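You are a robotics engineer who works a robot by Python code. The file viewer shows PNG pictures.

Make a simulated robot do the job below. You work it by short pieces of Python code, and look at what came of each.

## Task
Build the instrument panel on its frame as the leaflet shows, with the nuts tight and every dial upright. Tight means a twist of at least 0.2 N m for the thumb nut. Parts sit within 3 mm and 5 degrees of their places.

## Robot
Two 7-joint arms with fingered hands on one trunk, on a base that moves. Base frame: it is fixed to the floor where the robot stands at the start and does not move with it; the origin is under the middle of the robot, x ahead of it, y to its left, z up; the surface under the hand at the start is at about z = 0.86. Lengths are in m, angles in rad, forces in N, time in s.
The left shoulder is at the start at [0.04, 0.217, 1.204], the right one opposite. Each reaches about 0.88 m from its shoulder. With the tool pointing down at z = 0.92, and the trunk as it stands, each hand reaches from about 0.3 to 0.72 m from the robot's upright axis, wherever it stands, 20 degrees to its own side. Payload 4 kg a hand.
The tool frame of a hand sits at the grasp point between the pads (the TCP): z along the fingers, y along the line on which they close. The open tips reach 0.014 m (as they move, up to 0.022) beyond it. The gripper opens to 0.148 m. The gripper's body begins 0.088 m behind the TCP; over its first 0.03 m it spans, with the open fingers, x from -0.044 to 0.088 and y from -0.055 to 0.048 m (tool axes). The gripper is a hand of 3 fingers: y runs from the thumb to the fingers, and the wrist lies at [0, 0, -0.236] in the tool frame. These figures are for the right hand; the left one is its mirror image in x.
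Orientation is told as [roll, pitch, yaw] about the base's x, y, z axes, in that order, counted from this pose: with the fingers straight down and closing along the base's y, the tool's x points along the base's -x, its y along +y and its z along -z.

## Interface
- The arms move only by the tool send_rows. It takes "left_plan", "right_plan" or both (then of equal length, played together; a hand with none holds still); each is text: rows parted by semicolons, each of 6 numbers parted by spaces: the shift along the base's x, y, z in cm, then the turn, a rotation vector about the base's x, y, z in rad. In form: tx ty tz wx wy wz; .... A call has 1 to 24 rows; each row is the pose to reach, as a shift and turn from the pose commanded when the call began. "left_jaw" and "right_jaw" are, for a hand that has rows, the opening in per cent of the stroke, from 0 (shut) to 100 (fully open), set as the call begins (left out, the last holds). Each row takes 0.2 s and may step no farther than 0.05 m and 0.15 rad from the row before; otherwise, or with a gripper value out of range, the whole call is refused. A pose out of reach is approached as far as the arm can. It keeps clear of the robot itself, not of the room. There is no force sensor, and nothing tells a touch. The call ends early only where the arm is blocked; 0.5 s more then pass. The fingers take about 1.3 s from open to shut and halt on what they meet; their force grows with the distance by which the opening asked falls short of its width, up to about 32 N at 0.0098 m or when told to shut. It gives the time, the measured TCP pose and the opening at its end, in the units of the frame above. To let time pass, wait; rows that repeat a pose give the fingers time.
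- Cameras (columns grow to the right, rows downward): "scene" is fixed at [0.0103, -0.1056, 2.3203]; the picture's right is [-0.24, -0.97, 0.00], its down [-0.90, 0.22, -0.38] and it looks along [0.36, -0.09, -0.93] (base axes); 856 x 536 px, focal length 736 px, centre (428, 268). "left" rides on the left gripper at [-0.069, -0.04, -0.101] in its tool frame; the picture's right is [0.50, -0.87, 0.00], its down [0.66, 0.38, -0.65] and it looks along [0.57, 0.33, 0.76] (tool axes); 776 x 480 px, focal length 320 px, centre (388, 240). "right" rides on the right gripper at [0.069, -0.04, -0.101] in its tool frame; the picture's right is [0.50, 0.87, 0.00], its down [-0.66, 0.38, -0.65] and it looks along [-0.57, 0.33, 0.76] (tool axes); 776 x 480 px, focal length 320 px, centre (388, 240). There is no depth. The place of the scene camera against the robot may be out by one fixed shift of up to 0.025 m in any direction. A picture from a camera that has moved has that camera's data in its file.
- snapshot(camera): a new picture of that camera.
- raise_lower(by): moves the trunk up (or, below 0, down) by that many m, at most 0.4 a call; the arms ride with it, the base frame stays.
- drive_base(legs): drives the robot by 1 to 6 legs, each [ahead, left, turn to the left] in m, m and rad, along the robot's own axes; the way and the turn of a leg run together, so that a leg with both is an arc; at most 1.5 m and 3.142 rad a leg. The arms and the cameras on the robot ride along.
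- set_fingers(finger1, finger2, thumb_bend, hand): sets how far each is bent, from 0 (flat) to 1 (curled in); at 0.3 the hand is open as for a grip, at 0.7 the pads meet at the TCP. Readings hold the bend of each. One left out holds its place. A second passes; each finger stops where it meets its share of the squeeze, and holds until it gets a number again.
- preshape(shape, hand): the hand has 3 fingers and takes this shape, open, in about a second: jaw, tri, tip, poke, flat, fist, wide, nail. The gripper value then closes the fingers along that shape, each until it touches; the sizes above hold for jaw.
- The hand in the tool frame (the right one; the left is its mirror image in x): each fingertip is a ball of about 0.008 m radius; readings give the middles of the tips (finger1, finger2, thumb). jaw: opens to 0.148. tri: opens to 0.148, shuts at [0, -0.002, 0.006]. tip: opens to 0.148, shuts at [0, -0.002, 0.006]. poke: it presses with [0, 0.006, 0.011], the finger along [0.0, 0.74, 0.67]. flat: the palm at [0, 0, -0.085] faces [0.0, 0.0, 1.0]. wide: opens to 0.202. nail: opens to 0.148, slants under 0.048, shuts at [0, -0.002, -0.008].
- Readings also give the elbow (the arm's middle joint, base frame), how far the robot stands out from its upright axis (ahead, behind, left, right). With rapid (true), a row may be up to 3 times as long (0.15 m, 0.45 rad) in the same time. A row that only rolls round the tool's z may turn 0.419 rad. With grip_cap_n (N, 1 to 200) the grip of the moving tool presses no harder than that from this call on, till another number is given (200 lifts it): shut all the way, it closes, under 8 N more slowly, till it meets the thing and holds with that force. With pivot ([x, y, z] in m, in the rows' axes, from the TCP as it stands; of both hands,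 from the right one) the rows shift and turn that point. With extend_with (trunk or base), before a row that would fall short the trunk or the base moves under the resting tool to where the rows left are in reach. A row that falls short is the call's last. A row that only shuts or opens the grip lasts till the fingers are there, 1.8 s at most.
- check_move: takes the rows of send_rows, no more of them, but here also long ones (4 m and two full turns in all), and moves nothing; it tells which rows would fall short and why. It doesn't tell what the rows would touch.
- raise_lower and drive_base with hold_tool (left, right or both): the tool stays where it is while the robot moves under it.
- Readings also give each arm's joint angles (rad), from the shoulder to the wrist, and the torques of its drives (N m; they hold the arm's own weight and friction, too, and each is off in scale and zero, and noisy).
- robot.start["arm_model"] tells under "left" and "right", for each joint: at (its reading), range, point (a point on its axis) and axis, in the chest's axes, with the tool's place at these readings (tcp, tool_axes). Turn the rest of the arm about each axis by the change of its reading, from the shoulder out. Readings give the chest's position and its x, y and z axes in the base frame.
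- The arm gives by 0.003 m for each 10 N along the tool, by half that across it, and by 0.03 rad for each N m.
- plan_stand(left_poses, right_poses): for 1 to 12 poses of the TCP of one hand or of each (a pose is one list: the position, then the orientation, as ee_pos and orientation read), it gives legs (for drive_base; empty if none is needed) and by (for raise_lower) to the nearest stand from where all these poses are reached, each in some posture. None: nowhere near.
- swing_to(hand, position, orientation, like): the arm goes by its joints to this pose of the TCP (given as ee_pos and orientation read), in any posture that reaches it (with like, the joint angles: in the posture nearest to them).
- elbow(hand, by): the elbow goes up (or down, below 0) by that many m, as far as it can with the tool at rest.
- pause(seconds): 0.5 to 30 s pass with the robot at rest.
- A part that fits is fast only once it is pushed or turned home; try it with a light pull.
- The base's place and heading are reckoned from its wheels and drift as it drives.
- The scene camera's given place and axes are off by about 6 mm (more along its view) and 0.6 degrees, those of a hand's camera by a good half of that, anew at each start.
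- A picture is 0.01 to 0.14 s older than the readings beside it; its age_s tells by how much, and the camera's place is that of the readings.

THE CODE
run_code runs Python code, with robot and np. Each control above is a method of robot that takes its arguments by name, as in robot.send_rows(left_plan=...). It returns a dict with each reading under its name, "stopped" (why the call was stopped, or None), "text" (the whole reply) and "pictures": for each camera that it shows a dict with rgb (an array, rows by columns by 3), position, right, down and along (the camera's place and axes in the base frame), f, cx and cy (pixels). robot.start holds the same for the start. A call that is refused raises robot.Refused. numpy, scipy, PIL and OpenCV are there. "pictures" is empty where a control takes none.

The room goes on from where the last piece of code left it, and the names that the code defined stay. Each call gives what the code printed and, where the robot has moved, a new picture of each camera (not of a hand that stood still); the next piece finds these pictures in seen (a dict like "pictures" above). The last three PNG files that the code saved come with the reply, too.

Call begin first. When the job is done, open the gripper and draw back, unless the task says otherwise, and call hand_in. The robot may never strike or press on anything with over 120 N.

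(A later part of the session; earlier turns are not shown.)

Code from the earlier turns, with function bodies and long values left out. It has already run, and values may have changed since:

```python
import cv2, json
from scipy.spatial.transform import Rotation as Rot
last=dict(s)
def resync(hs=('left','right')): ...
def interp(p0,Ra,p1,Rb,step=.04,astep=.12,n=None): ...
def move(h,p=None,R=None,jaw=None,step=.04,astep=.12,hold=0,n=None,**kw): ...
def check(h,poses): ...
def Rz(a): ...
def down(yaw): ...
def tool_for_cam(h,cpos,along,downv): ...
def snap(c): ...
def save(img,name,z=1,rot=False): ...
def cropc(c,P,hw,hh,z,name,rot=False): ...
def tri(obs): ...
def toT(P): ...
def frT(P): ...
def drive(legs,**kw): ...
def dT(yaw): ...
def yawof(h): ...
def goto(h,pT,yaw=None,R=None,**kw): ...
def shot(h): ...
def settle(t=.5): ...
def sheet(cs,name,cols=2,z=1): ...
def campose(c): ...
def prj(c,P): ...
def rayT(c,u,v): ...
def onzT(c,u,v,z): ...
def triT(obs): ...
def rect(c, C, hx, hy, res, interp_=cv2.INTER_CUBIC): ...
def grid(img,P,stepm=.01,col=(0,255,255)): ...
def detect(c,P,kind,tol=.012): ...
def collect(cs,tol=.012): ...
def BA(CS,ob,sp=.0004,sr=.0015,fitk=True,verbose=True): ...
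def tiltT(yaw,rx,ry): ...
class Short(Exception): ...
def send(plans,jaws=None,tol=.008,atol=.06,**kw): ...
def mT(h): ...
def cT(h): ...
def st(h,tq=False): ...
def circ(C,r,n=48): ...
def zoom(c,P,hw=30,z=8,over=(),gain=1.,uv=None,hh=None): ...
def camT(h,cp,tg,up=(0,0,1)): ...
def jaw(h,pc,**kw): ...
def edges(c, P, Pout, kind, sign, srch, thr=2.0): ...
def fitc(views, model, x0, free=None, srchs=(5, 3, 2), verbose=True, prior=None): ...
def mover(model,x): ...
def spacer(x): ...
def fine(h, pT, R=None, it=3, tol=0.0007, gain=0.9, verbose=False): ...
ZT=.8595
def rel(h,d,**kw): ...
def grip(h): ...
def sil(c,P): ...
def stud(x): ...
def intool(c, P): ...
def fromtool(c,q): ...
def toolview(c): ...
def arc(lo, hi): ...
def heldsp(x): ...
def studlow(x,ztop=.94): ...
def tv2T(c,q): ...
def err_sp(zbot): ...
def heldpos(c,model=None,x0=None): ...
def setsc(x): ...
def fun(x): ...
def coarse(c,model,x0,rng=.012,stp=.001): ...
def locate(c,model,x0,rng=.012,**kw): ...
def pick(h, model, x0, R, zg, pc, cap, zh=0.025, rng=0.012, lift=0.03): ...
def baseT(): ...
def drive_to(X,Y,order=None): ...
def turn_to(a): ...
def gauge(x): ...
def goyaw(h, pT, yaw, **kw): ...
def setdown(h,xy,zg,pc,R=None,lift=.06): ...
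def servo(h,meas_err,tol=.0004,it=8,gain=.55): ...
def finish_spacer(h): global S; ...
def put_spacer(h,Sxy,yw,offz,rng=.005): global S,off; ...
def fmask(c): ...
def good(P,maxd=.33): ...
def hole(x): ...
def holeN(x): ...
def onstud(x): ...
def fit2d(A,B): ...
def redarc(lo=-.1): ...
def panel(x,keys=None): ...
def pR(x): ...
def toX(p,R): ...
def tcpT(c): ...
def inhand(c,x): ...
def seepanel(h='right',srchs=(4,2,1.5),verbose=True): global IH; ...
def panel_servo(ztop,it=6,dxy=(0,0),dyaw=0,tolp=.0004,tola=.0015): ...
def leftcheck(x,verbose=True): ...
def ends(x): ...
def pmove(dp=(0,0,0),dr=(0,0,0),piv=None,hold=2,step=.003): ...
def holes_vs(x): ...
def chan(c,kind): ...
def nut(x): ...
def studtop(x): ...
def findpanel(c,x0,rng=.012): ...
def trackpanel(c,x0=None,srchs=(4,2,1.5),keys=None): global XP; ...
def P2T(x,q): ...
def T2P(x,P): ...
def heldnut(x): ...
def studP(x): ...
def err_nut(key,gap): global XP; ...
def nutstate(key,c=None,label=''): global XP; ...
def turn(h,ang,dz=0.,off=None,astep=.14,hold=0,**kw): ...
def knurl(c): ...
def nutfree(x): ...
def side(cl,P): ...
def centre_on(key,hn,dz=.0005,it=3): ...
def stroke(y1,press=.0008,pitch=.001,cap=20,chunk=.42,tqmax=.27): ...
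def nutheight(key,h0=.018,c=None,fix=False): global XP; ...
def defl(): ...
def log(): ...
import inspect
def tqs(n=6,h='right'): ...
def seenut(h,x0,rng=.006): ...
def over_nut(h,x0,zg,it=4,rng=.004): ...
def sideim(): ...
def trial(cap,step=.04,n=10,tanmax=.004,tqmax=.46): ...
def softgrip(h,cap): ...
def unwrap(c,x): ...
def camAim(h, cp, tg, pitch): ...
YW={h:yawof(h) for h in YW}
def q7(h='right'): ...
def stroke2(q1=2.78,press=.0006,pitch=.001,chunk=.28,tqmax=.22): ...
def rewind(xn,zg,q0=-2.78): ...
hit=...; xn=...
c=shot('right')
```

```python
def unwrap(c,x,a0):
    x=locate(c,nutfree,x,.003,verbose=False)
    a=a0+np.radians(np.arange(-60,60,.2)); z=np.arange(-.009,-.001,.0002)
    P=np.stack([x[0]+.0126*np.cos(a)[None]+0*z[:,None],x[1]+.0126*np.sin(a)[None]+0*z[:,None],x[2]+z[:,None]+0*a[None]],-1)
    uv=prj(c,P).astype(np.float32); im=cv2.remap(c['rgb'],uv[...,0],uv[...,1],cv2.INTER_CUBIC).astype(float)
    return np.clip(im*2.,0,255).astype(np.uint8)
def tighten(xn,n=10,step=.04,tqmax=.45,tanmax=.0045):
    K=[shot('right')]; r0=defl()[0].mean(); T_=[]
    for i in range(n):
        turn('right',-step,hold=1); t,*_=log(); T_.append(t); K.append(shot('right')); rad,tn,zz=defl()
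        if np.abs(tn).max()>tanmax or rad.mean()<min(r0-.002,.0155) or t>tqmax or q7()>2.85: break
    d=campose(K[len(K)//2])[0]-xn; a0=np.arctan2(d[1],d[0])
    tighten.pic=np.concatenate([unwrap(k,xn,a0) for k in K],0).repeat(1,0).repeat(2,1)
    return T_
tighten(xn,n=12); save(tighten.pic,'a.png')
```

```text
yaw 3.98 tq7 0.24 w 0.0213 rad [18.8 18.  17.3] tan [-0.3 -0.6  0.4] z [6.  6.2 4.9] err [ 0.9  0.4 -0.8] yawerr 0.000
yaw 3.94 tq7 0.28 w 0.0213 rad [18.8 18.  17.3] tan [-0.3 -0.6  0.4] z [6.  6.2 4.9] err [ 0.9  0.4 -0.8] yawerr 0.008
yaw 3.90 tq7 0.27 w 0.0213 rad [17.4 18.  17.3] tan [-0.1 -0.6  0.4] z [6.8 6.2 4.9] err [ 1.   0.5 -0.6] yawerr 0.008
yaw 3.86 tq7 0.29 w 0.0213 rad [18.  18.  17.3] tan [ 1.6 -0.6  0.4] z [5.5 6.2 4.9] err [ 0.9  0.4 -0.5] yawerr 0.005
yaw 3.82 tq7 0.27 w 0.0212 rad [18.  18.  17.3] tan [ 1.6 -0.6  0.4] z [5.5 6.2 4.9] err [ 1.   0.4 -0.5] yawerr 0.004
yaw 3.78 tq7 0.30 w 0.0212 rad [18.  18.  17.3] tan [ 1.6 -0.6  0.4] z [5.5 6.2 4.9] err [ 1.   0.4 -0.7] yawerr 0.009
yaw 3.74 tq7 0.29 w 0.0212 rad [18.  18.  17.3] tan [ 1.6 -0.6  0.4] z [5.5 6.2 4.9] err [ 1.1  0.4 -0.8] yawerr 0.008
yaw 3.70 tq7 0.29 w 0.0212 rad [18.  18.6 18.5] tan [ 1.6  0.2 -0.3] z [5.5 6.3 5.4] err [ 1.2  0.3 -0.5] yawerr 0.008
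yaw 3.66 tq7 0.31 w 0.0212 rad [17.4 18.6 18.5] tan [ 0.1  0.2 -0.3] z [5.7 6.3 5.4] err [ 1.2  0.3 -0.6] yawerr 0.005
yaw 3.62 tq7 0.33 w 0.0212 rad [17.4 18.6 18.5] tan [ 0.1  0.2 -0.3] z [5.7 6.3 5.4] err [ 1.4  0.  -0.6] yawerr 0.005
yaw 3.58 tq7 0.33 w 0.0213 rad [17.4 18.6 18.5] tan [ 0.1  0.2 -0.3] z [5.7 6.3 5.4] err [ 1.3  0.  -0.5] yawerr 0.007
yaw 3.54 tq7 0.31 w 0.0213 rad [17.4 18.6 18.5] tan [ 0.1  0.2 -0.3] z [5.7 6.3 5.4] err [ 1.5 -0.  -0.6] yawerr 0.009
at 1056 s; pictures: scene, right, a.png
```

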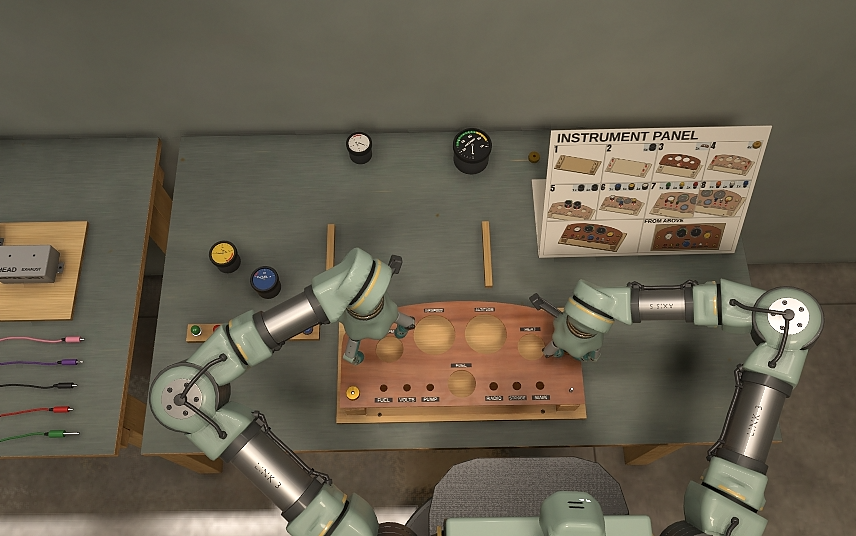

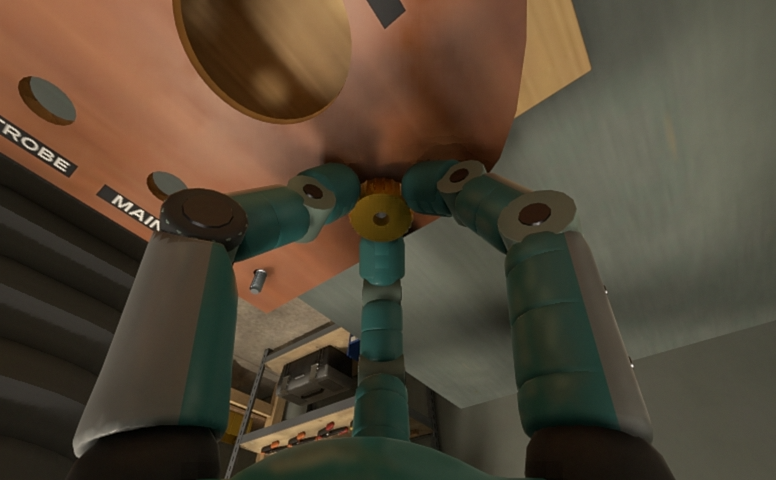

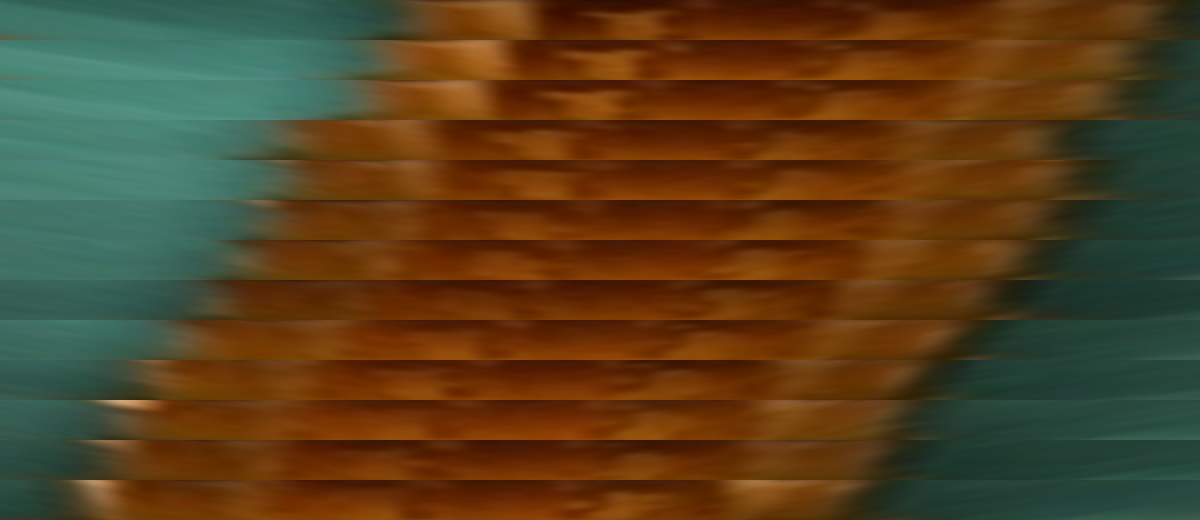

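```python
tighten(xn,n=14,step=.07,tqmax=.445); save(tighten.pic,'a.png')
```

```text
yaw 3.47 tq7 0.31 w 0.0213 rad [17.4 18.6 18.5] tan [ 0.1  0.2 -0.3] z [5.7 6.3 5.4] err [ 1.4 -0.1 -0.7] yawerr 0.008
yaw 3.40 tq7 0.32 w 0.0213 rad [18.8 17.8 18.5] tan [-0.1 -0.5 -0.3] z [6.4 5.7 5.4] err [ 1.3 -0.1 -0.7] yawerr 0.006
yaw 3.33 tq7 0.35 w 0.0213 rad [17.3 17.8 18.5] tan [-0.9 -0.5 -0.3] z [6.  5.7 5.4] err [ 1.2 -0.1 -0.7] yawerr 0.010
yaw 3.26 tq7 0.40 w 0.0214 rad [17.3 17.8 18.5] tan [-0.9 -0.5 -0.3] z [6.  5.7 5.4] err [ 1.  -0.3 -0.3] yawerr 0.008
yaw 3.19 tq7 0.38 w 0.0215 rad [17.3 17.8 18.5] tan [-0.9 -0.5 -0.3] z [6.  5.7 5.4] err [ 1.  -0.  -0.4] yawerr 0.009
yaw 3.12 tq7 0.43 w 0.0208 rad [17.7 19.2 18.5] tan [-0.1  0.3 -0.3] z [5.8 5.8 5.4] err [ 1.  -0.4 -1.9] yawerr 0.009
yaw 3.05 tq7 0.42 w 0.0219 rad [17.7 19.2 18.5] tan [-0.1  0.3 -0.3] z [5.8 5.8 5.4] err [ 1.  -0.7 -2.1] yawerr 0.010
yaw 2.98 tq7 0.37 w 0.0219 rad [17.7 17.5 18.5] tan [-0.1 -0.1 -0.3] z [5.8 5.3 5.4] err [ 0.9 -0.8 -2.1] yawerr 0.010
yaw 2.91 tq7 0.45 w 0.0216 rad [17.7 17.5 18.5] tan [-0.1 -0.1 -0.3] z [5.8 5.3 5.4] err [ 0.9 -0.7 -1.8] yawerr 0.009
at 1063 s; pictures: scene, right, a.png
```

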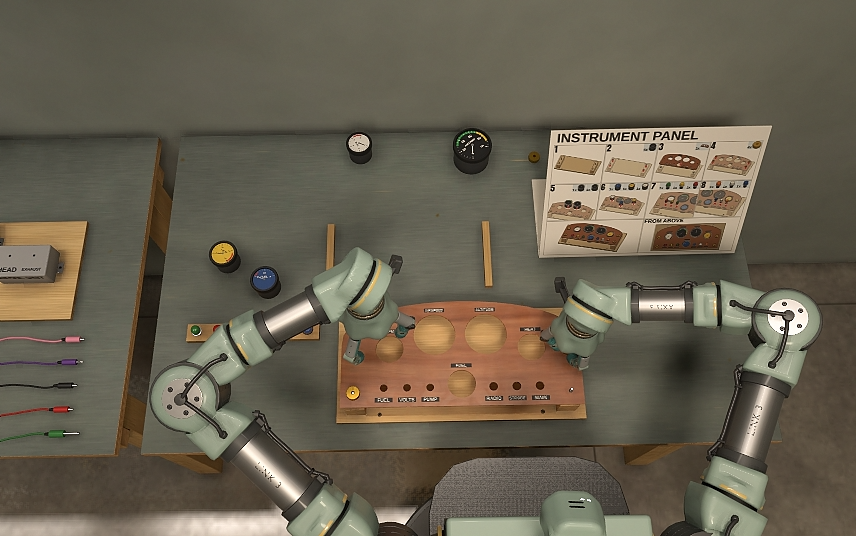

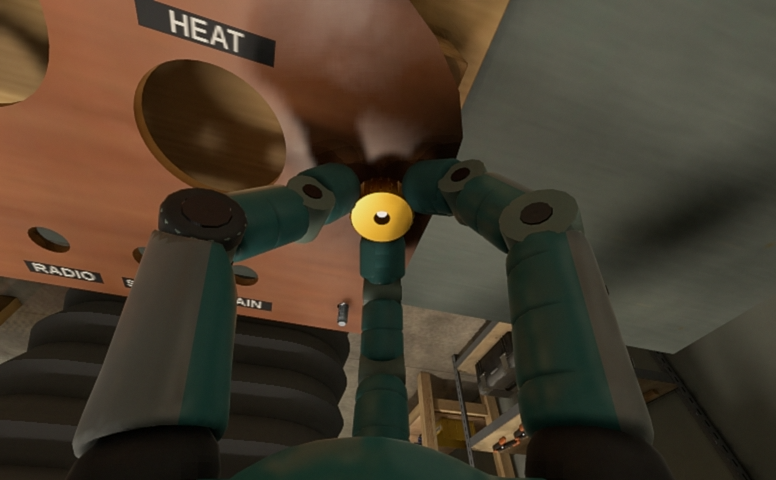

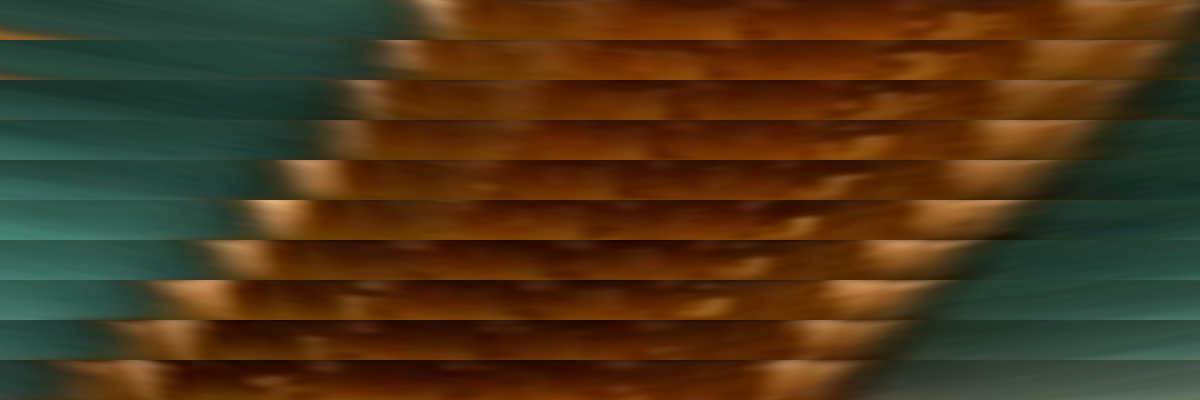

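```python
tighten(xn,n=2,step=.06,tqmax=.47)
jaw('right',30); resync(['right']); print(tqs(3)[0][6]); rel('right',[0,0,.05],step=.015)
goyaw('right',[.44,-.45,1.10],.5,hold=1); st('right'); st('left')
s=snap('scene'); print(baseT())
save(zoom(s,[.92,-.33,.875],70,6,gain=1.3,hh=45),'a.png')
```

```text
yaw 2.85 tq7 0.41 w 0.0216 rad [17.7 17.5 18.5] tan [-0.1 -0.1 -0.3] z [5.8 5.3 5.4] err [ 0.9 -0.6 -1.7] yawerr 0.013
yaw 2.79 tq7 0.41 w 0.0215 rad [17.7 17.5 18.5] tan [-0.1 -0.1 -0.3] z [5.8 5.3 5.4] err [ 0.8 -0.9 -2. ] yawerr 0.009
0.04666666666666667
right T [ 0.4406 -0.4494  1.0998] yaw 0.504 err mm [ 0.6  0.6 -0.2] mrad [-5.  4.  4.] w 0.0445 q [1.993, 0.747, -1.7, 1.957, -1.873, 1.965, 1.614]
left T [ 0.4225 -0.0015  1.1182] yaw 0.001 err mm [ 0.4 -2.2  0.3] mrad [ 2.  3. -1.] w 0.0736 q [2.011, 0.906, -1.641, 2.007, -1.929, 2.105, -1.169]
[ 0.0051 -0.2539  0.0009]
at 1073 s; pictures: scene, right, a.png
```

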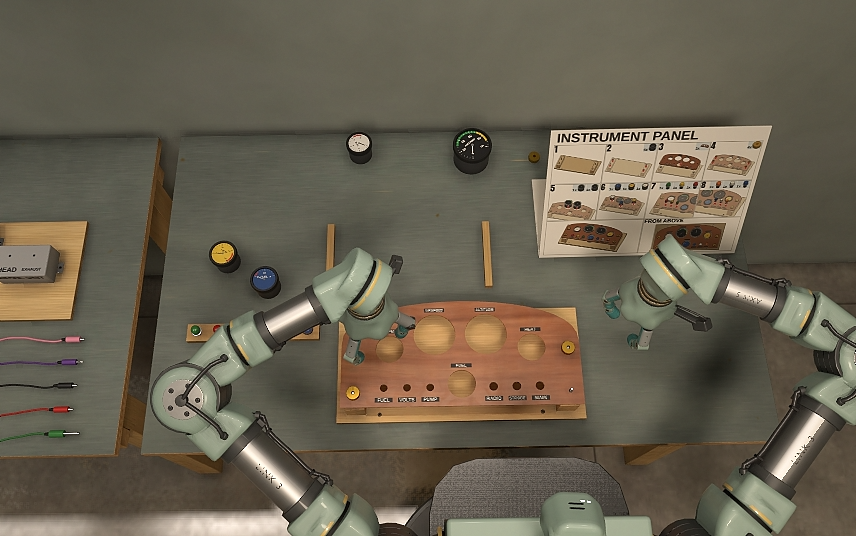

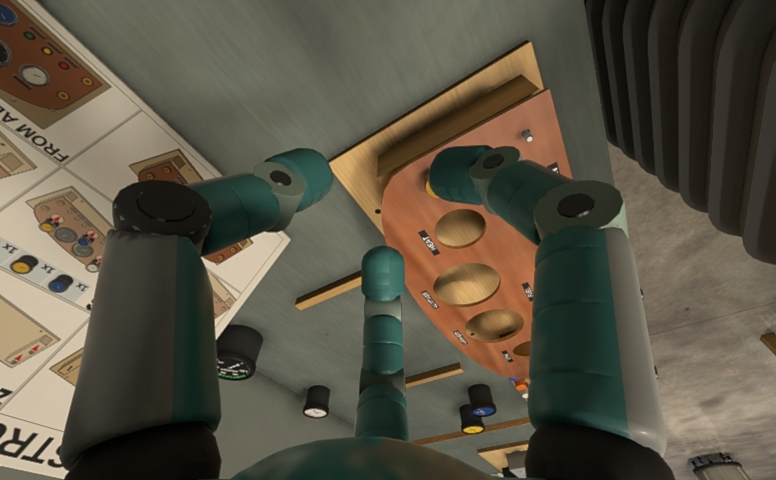

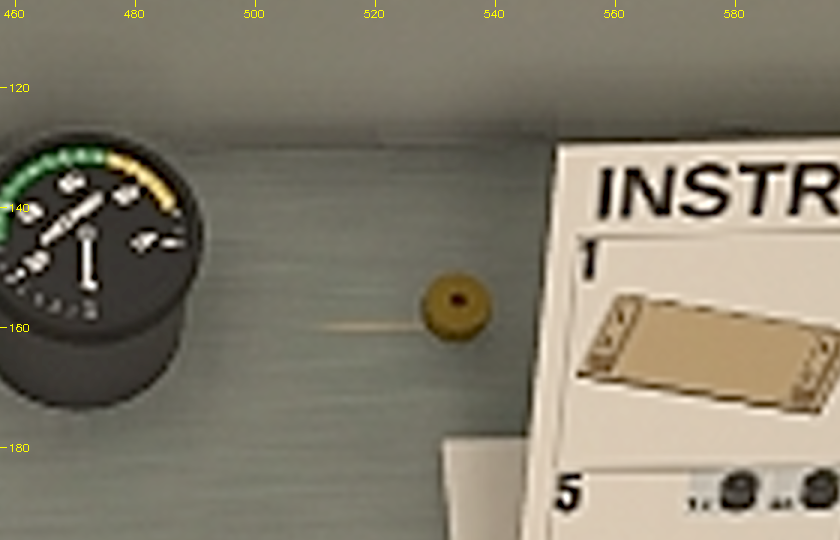

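```python
goyaw('right',[.38,-.50,1.12],.3)
drive_to(-.03,-.06); turn_to(-np.pi/2); drive_to(.075,-.06); print(baseT()); resync(['left','right']); YW={h:yawof(h) for h in YW}; print(YW); st('left'); st('right'); print(last['stands out'])
```

```text
base [-0.042, -0.0473, -0.233] T [-0.0303 -0.0555] -0.3499166265481811
base [-0.0414, -0.0427, -1.819] T [-0.0307 -0.0509] -91.22102293429674
base [0.0625, -0.0803, -1.825] T [ 0.079  -0.0642] -91.56479761137523
[ 0.079  -0.0642 -1.5981]
{'left': np.float64(-1.5881071972407366), 'right': np.float64(-1.289107197240737)}
left T [ 0.32   -0.4864  1.1192] yaw -1.588 err mm [0. 0. 0.] mrad [0. 0. 0.] w 0.0736 q [2.011, 0.906, -1.641, 2.005, -1.929, 2.105, -1.171]
right T [-0.1785 -0.4345  1.1193] yaw -1.289 err mm [0. 0. 0.] mrad [0. 0. 0.] w 0.0445 q [2.079, 0.941, -1.669, 2.15, -1.854, 2.068, 1.784]
[0.512, 0.276, 0.55, 0.562]
at 1083 s; pictures: scene, right, left
```

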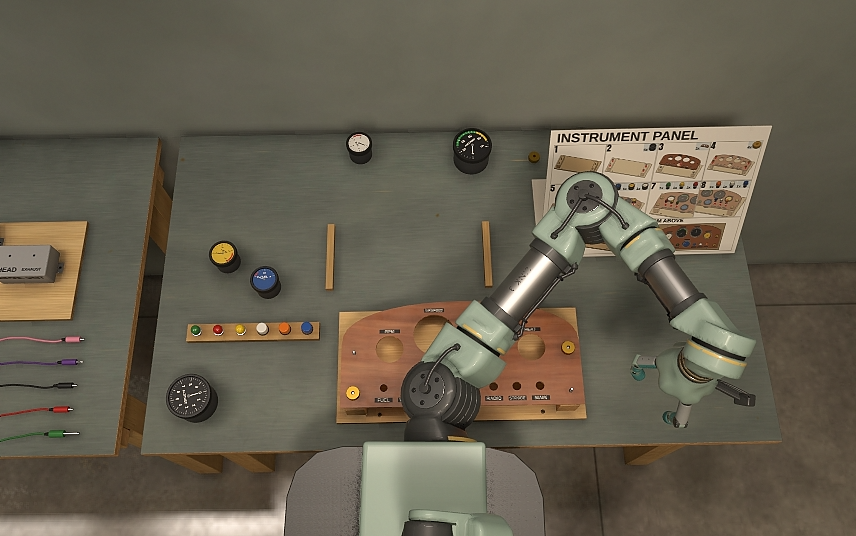

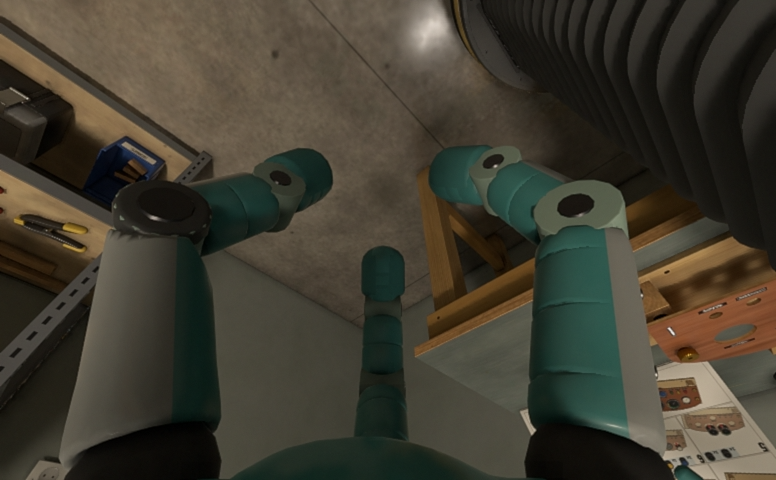

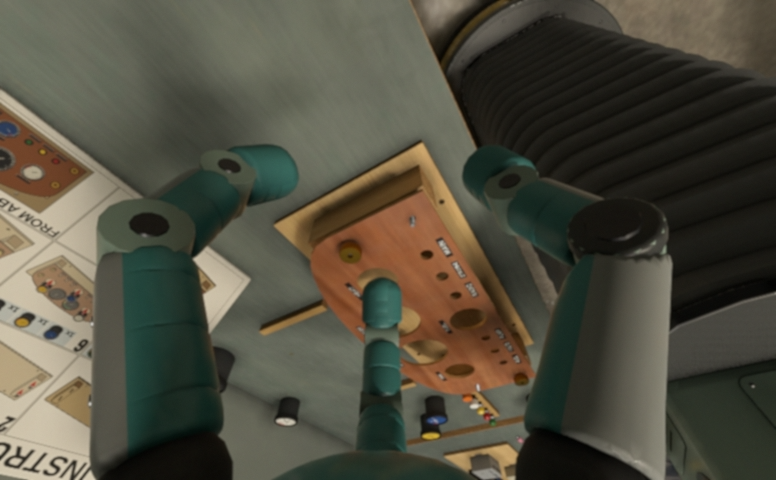

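```python
goyaw('left',[.55,-.33,1.11],-1.57); goyaw('left',[.72,-.15,1.06],-1.57,hold=1); st('left'); print(toT(np.array(last['left_elbow'])))
def leanT(yaw,al,phi):
    # tool down at this yaw, then leaned by al so that the wrist lies toward azimuth phi (T frame)
    ax=frT([-np.sin(phi),np.cos(phi),0]); return Rot.from_rotvec(ax*al).as_matrix()@dT(yaw)
for al in (0,.06,.12):
    R=leanT(-1.57,al,np.pi); print(al,toT(R[:,2]),check('left',[(frT([.903,-.201,.99]),R),(frT([.903,-.201,.92]),R)]).split('\n')[0])
```

```text
left T [ 0.72   -0.1504  1.0591] yaw -1.572 err mm [-0.  -0.4 -0.9] mrad [-4.  2. -2.] w 0.0736 q [1.449, 2.274, -1.246, 1.866, -2.199, 2.199, -2.707]
[0.5967 0.0988 1.2376]
0 [ 0.  0. -1.] left hand would fall short: row 1 (row 1: joint 7 at its end (1 is at the shoulder); short by 0.009 m and 0.0 rad; another posture of the arm reaches the last pose; with extend_with the robot looks for a place from which the rows are in reach)
0.06 [ 0.06   -0.     -0.9982] every row is in reach
0.12 [ 0.1197 -0.     -0.9928] every row is in reach
at 1088 s; pictures: scene, left
```

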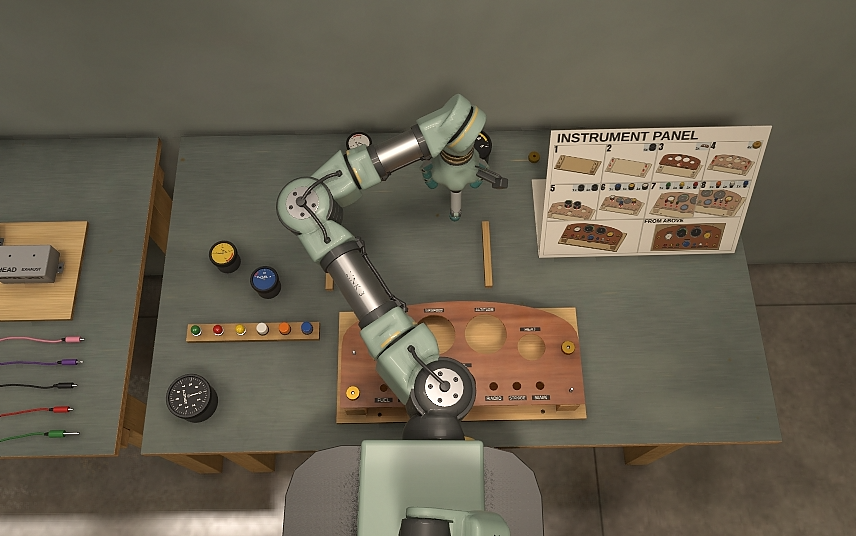

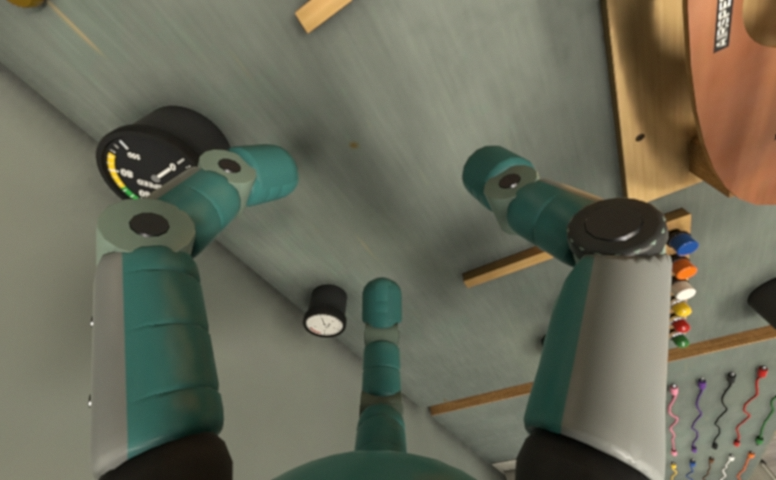

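```python
goyaw('left',[.76,-.17,1.04],-3.665,hold=1); st('left')
for al in (0,.04,.08):
    R=leanT(-3.665,al,np.pi); print(al,check('left',[(frT([.903,-.201,.99]),R),(frT([.903,-.201,.92]),R)]).split('\n')[0])
R=leanT(-3.665,.06,np.pi); move('left',frT([.86,-.17,1.0]),R,jaw=72,step=.03,hold=2); st('left'); print(toT(np.array(last['left_elbow'])))
cA=shot('left')
```

```text
left T [ 0.7305 -0.1538  1.0546] yaw -2.060 err mm [-29.5  16.2  14.6] mrad [  -4.    0. 1605.] w 0.0736 q [0.892, 2.375, -1.276, 1.833, -1.588, 1.497, -3.009]
clock: 1090.3
left_ee_pos: [0.6772, -0.3142, 1.0546]
left_orientation: [0.003, -0.001, -2.287]
left_width: 0.0736
left_shape: jaw
left_bend: [0.5, 0.5, 0.5]
left_fingertips: [[-0.039, 0.0226, 0.0062], [0.0383, 0.0229, 0.0061], [0.0002, -0.045, 0.0061]]
left_joint angles: [0.892, 2.375, -1.276, 1.833
Traceback (most recent call last):
  File "code122", line 1, in <module>
    goyaw('left',[.76,-.17,1.04],-3.665,hold=1); st('left')
    ~~~~~^^^^^^^^^^^^^^^^^^^^^^^^^^^^^^^^^^^^^^
  File "code41", line 10, in goyaw
    return send({h:ps},{h:kw.pop('jaw',None)},**kw)
  File "code18", line 21, in send
    print(r['text'][:300]); resync(list(plans)); raise Short()
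                                                 ^^^^^^^^^^^^^
Short
at 1090 s; pictures: scene, left
```

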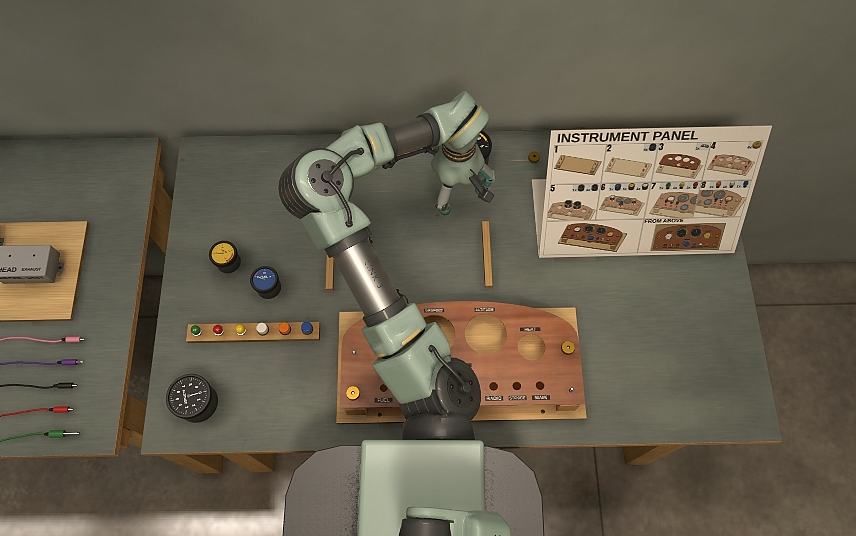

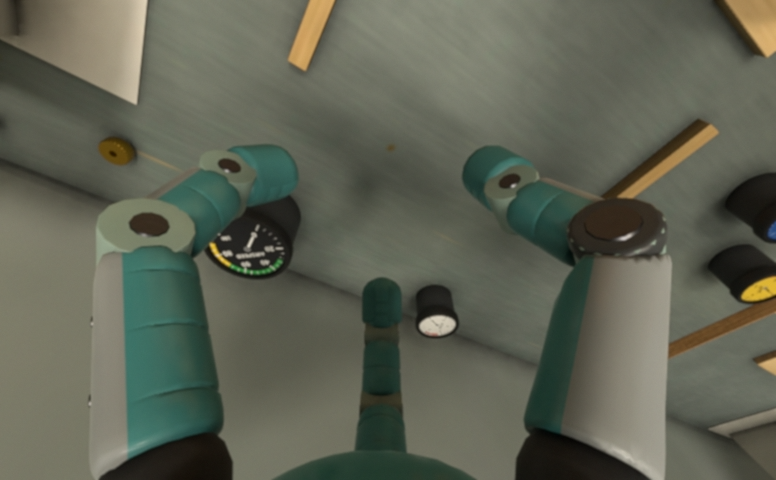

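```python
YW['left']=yawof('left')
goyaw('left',[.74,-.15,1.05],2.618,hold=1); st('left')
for al in (0,.04,.08):
    R=leanT(2.618,al,np.pi); print(al,check('left',[(frT([.903,-.201,.99]),R),(frT([.903,-.201,.92]),R)]).split('\n')[0])
R=leanT(2.618,.06,np.pi); move('left',frT([.86,-.17,1.0]),R,jaw=72,step=.03,hold=2); st('left'); print(toT(np.array(last['left_elbow'])))
cA=shot('left')
```

```text
left T [ 0.7389 -0.1501  1.05  ] yaw 2.620 err mm [-1.1 -0.1  0. ] mrad [-1.  4.  2.] w 0.0736 q [0.951, 2.351, -1.29, 1.794, -1.642, 1.559, 1.634]
0 every row is in reach
0.04 every row is in reach
0.08 every row is in reach
left T [ 0.859  -0.1714  1.0001] yaw 2.619 err mm [-1.  -1.4  0.1] mrad [-1.  6.  1.] w 0.105 q [0.946, 2.073, -1.384, 1.283, -1.653, 1.504, 1.396]
[0.6309 0.0025 1.2978]
at 1101 s; pictures: scene, left
```

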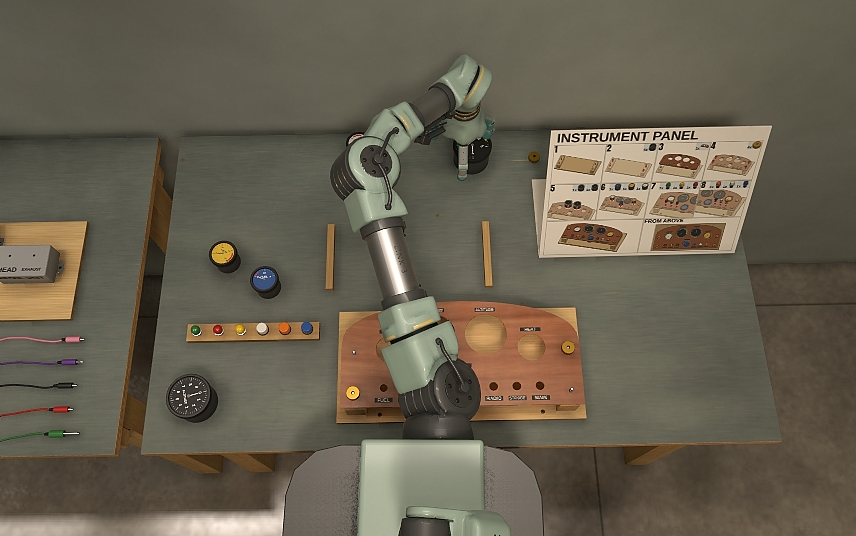

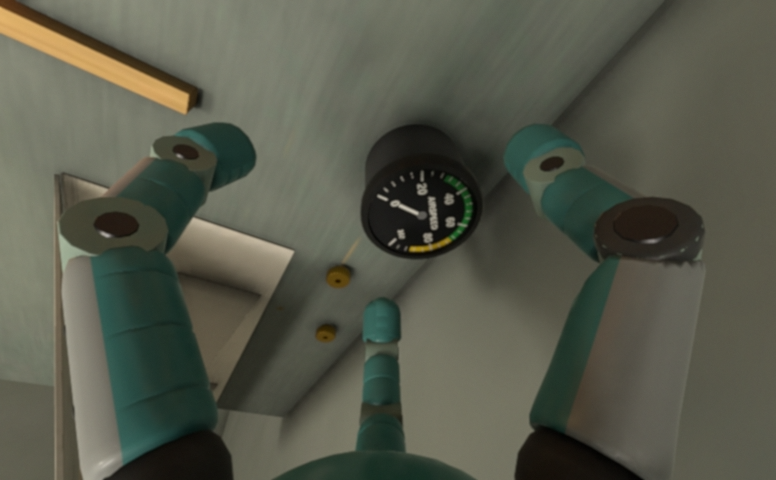

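```python
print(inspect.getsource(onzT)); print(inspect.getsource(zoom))
x0=np.array([.903,-.201,ZT,.0655,.0385,.043,.012])
x=coarse(cA,gauge,x0,.02); x=fitc([cA],gauge,x,free=[0,1,3,4,5],srchs=(6,4,3,2))
n2=locate(cA,nut,[.910,-.342,.8755],.02); n4=locate(cA,nut,[.945,-.451,.8755],.025)
sheet([zoom(cA,x[:3]+[0,0,.035],85,5,mover(gauge,x),gain=1.8),zoom(cA,None,140,3,mover(nut,n2)+mover(nut,n4),uv=(260,300),gain=1.6)],'a.png',2)
for uv in [(294,251),(262,295),(216,384),(218,408),(288,414),(667,0)]: print(uv,onzT(cA,uv,ZT))
```

```text
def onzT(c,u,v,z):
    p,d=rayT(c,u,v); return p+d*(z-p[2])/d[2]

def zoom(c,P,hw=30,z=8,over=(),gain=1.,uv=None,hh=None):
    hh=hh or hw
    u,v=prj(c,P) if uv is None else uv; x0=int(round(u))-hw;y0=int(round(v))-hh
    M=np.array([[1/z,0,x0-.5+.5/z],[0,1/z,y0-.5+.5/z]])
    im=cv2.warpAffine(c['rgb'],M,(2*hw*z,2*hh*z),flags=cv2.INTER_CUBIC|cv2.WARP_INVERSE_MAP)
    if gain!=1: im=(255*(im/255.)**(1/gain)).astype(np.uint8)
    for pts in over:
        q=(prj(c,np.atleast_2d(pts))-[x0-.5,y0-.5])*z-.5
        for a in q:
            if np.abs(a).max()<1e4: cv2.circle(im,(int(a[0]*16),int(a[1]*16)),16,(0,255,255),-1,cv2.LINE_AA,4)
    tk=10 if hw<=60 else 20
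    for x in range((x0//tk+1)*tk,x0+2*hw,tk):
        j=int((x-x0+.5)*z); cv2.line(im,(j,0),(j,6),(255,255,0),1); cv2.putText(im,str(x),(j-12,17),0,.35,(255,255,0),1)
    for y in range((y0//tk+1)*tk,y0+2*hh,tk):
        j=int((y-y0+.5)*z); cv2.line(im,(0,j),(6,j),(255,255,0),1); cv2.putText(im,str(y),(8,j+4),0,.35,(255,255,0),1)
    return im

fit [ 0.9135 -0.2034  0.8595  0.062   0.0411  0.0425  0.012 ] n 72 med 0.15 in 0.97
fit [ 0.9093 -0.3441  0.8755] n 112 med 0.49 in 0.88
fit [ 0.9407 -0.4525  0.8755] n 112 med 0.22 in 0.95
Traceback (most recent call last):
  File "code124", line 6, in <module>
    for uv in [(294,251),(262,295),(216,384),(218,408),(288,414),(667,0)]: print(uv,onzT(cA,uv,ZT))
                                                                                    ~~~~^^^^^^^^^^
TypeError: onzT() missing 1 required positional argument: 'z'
at 1101 s; pictures: a.png
```

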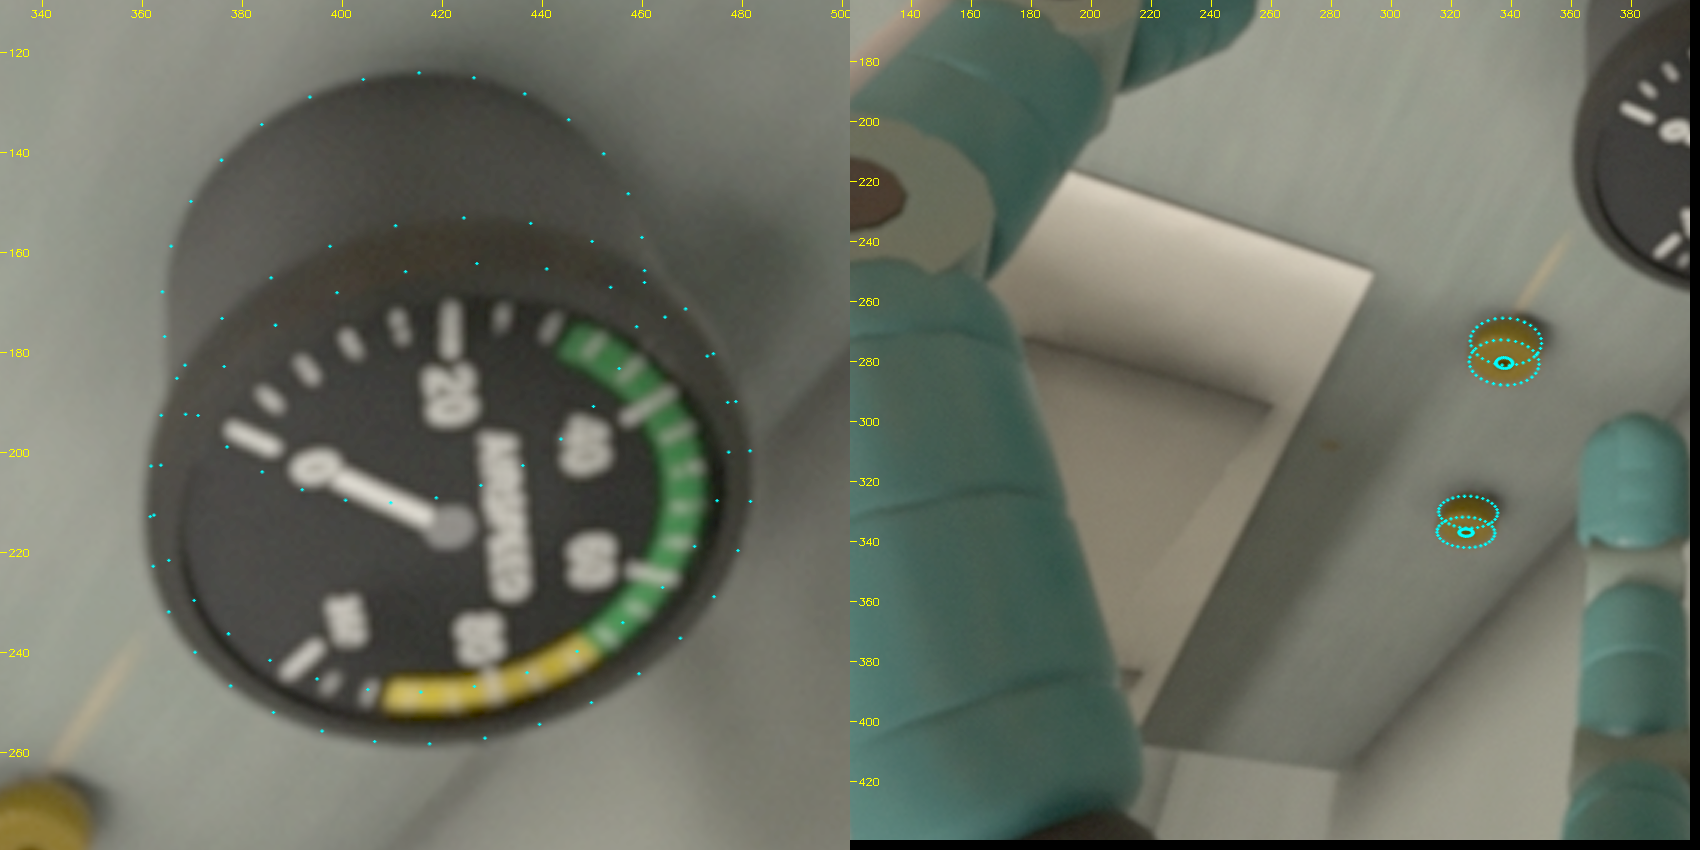

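```python
for uv in [(294,251),(262,295),(178,272),(216,384),(218,408),(288,414),(667,0)]: print(uv,onzT(cA,*uv,ZT+.002))
R=leanT(2.618,.03,np.pi); move('left',frT([.895,-.203,.975]),R,step=.02,hold=2); st('left'); cB=shot('left')
x=fitc([cB],gauge,coarse(cB,gauge,x,.012),free=[0,1],srchs=(6,4,3))
xg=fitc([cA,cB],gauge,x,free=[0,1,3,4,5],srchs=(8,6,4,3,2))
sheet([zoom(c,xg[:3]+[0,0,.035],110,4,mover(gauge,xg),gain=1.8) for c in(cA,cB)],'a.png',2)
```

```text
(294, 251) [ 0.857  -0.3376  0.8615]
(262, 295) [ 0.8486 -0.4221  0.8615]
(178, 272) [ 0.7607 -0.4228  0.8615]
(216, 384) [ 0.8477 -0.6786  0.8615]
(218, 408) [ 0.8699 -0.7765  0.8615]
(288, 414) [ 0.9927 -0.7575  0.8615]
(667, 0) [ 0.9858 -0.0253  0.8615]
left T [ 0.8946 -0.2043  0.975 ] yaw 2.617 err mm [-0.4 -1.3  0. ] mrad [ 0.  1. -1.] w 0.105 q [0.88, 1.88, -1.333, 0.967, -1.639, 1.567, 1.246]
fit [ 0.9125 -0.2025  0.8595  0.062   0.0411  0.0425  0.012 ] n 69 med 0.45 in 0.68
fit [ 0.9096 -0.1993  0.8595  0.0691  0.0369  0.0408  0.012 ] n 143 med 0.23 in 0.87
at 1102 s; pictures: scene, left, a.png
```

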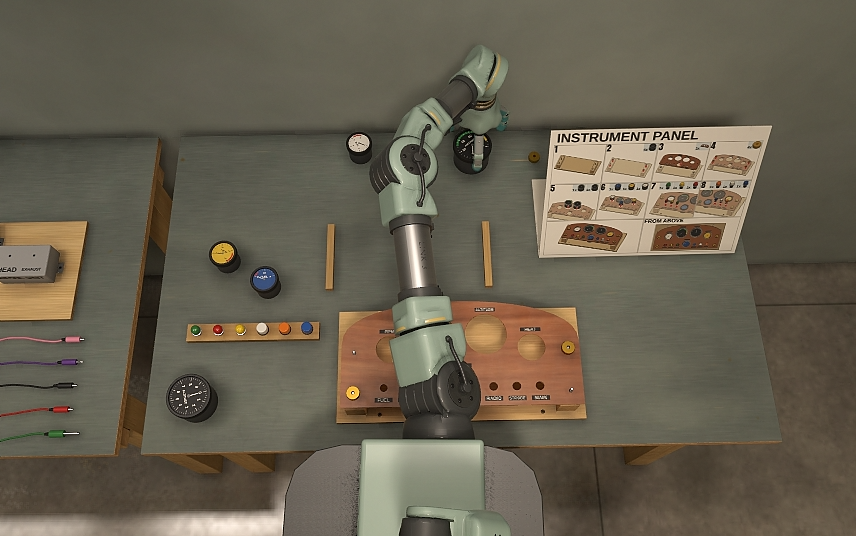

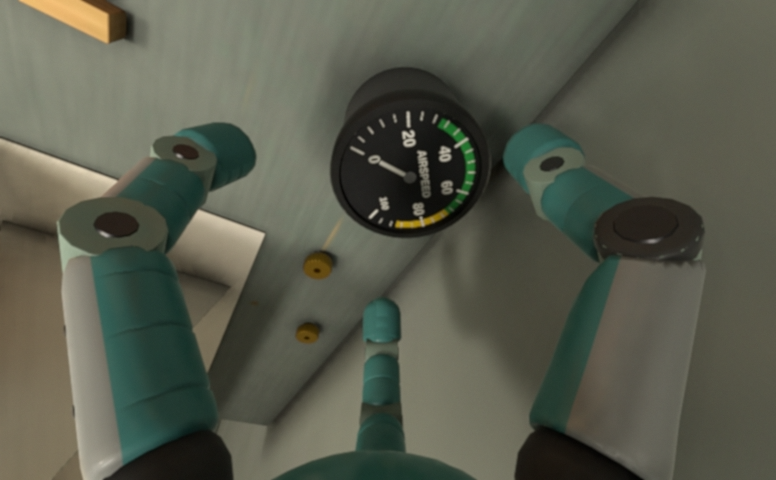

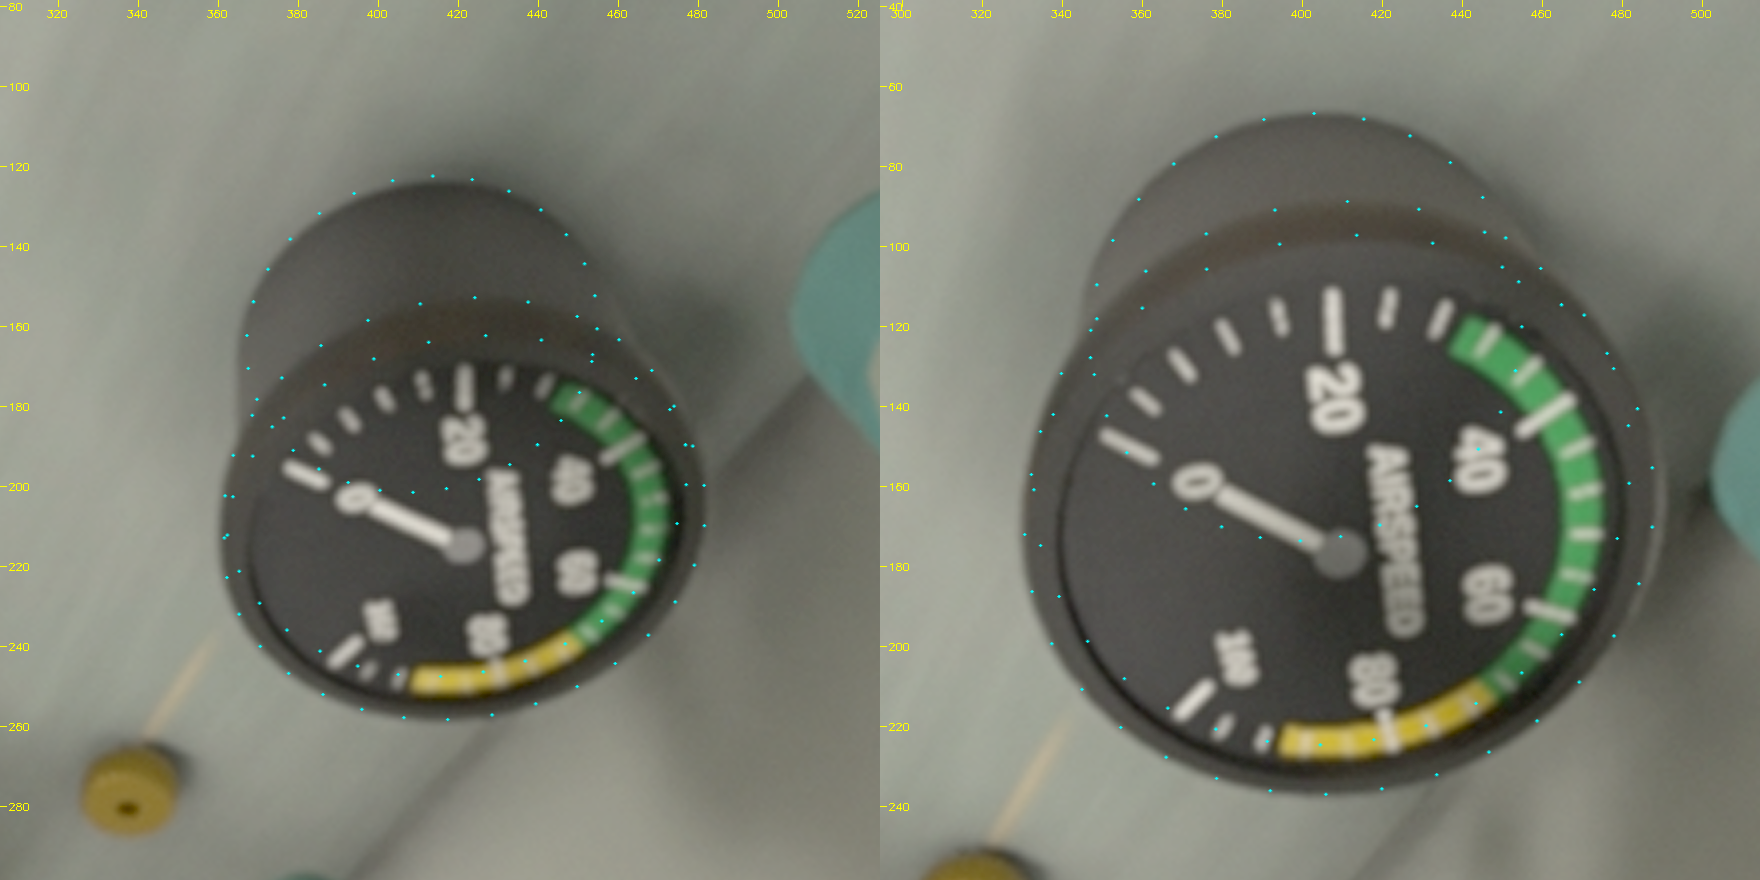

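```python
xg=fitc([cA,cB],gauge,np.array([.911,-.2015,ZT,.066,.039,.042,.012]),free=[0,1,3],srchs=(6,4,3,2)); GB=list(xg[3:])
R=leanT(2.618,.0,np.pi); print(check('left',[(frT([xg[0],xg[1],.955]),R),(frT([xg[0],xg[1],.922]),R)]).split('\n')[0])
R=leanT(2.618,.02,np.pi)
x,c0,c1,c2=pick('left',gauge,xg,R,ZT+xg[3]-.002,72,15,zh=.03,rng=.006,lift=.012)
print(last['left_joint torques'])
```

```text
fit [ 0.9112 -0.2011  0.8595  0.0654  0.039   0.042   0.012 ] n 141 med 0.36 in 0.76
every row is in reach
fit [ 0.9111 -0.2009  0.8595  0.0654  0.039   0.042   0.012 ] n 70 med 0.19 in 0.89
fit [ 0.9115 -0.2005  0.8595  0.0654  0.039   0.042   0.012 ] n 69 med 0.18 in 0.90
fine [ 0.8401 -0.1782  0.6494]
left w 0.0792 bend [0.48, 0.49, 0.49] tips [[-0.0418, 0.0236, 0.0059], [0.041, 0.0236, 0.0059], [0.0002, -0.0473, 0.0059]]
left w 0.0792 bend [0.48, 0.49, 0.49] tips [[-0.0418, 0.0236, 0.0059], [0.0411, 0.0232, 0.0056], [0.0002, -0.0473, 0.0059]]
[-0.38, 16.16, 3.33, -1.61, -0.16, 0.45, -0.03]
at 1111 s; pictures: scene, left, pick.png
```

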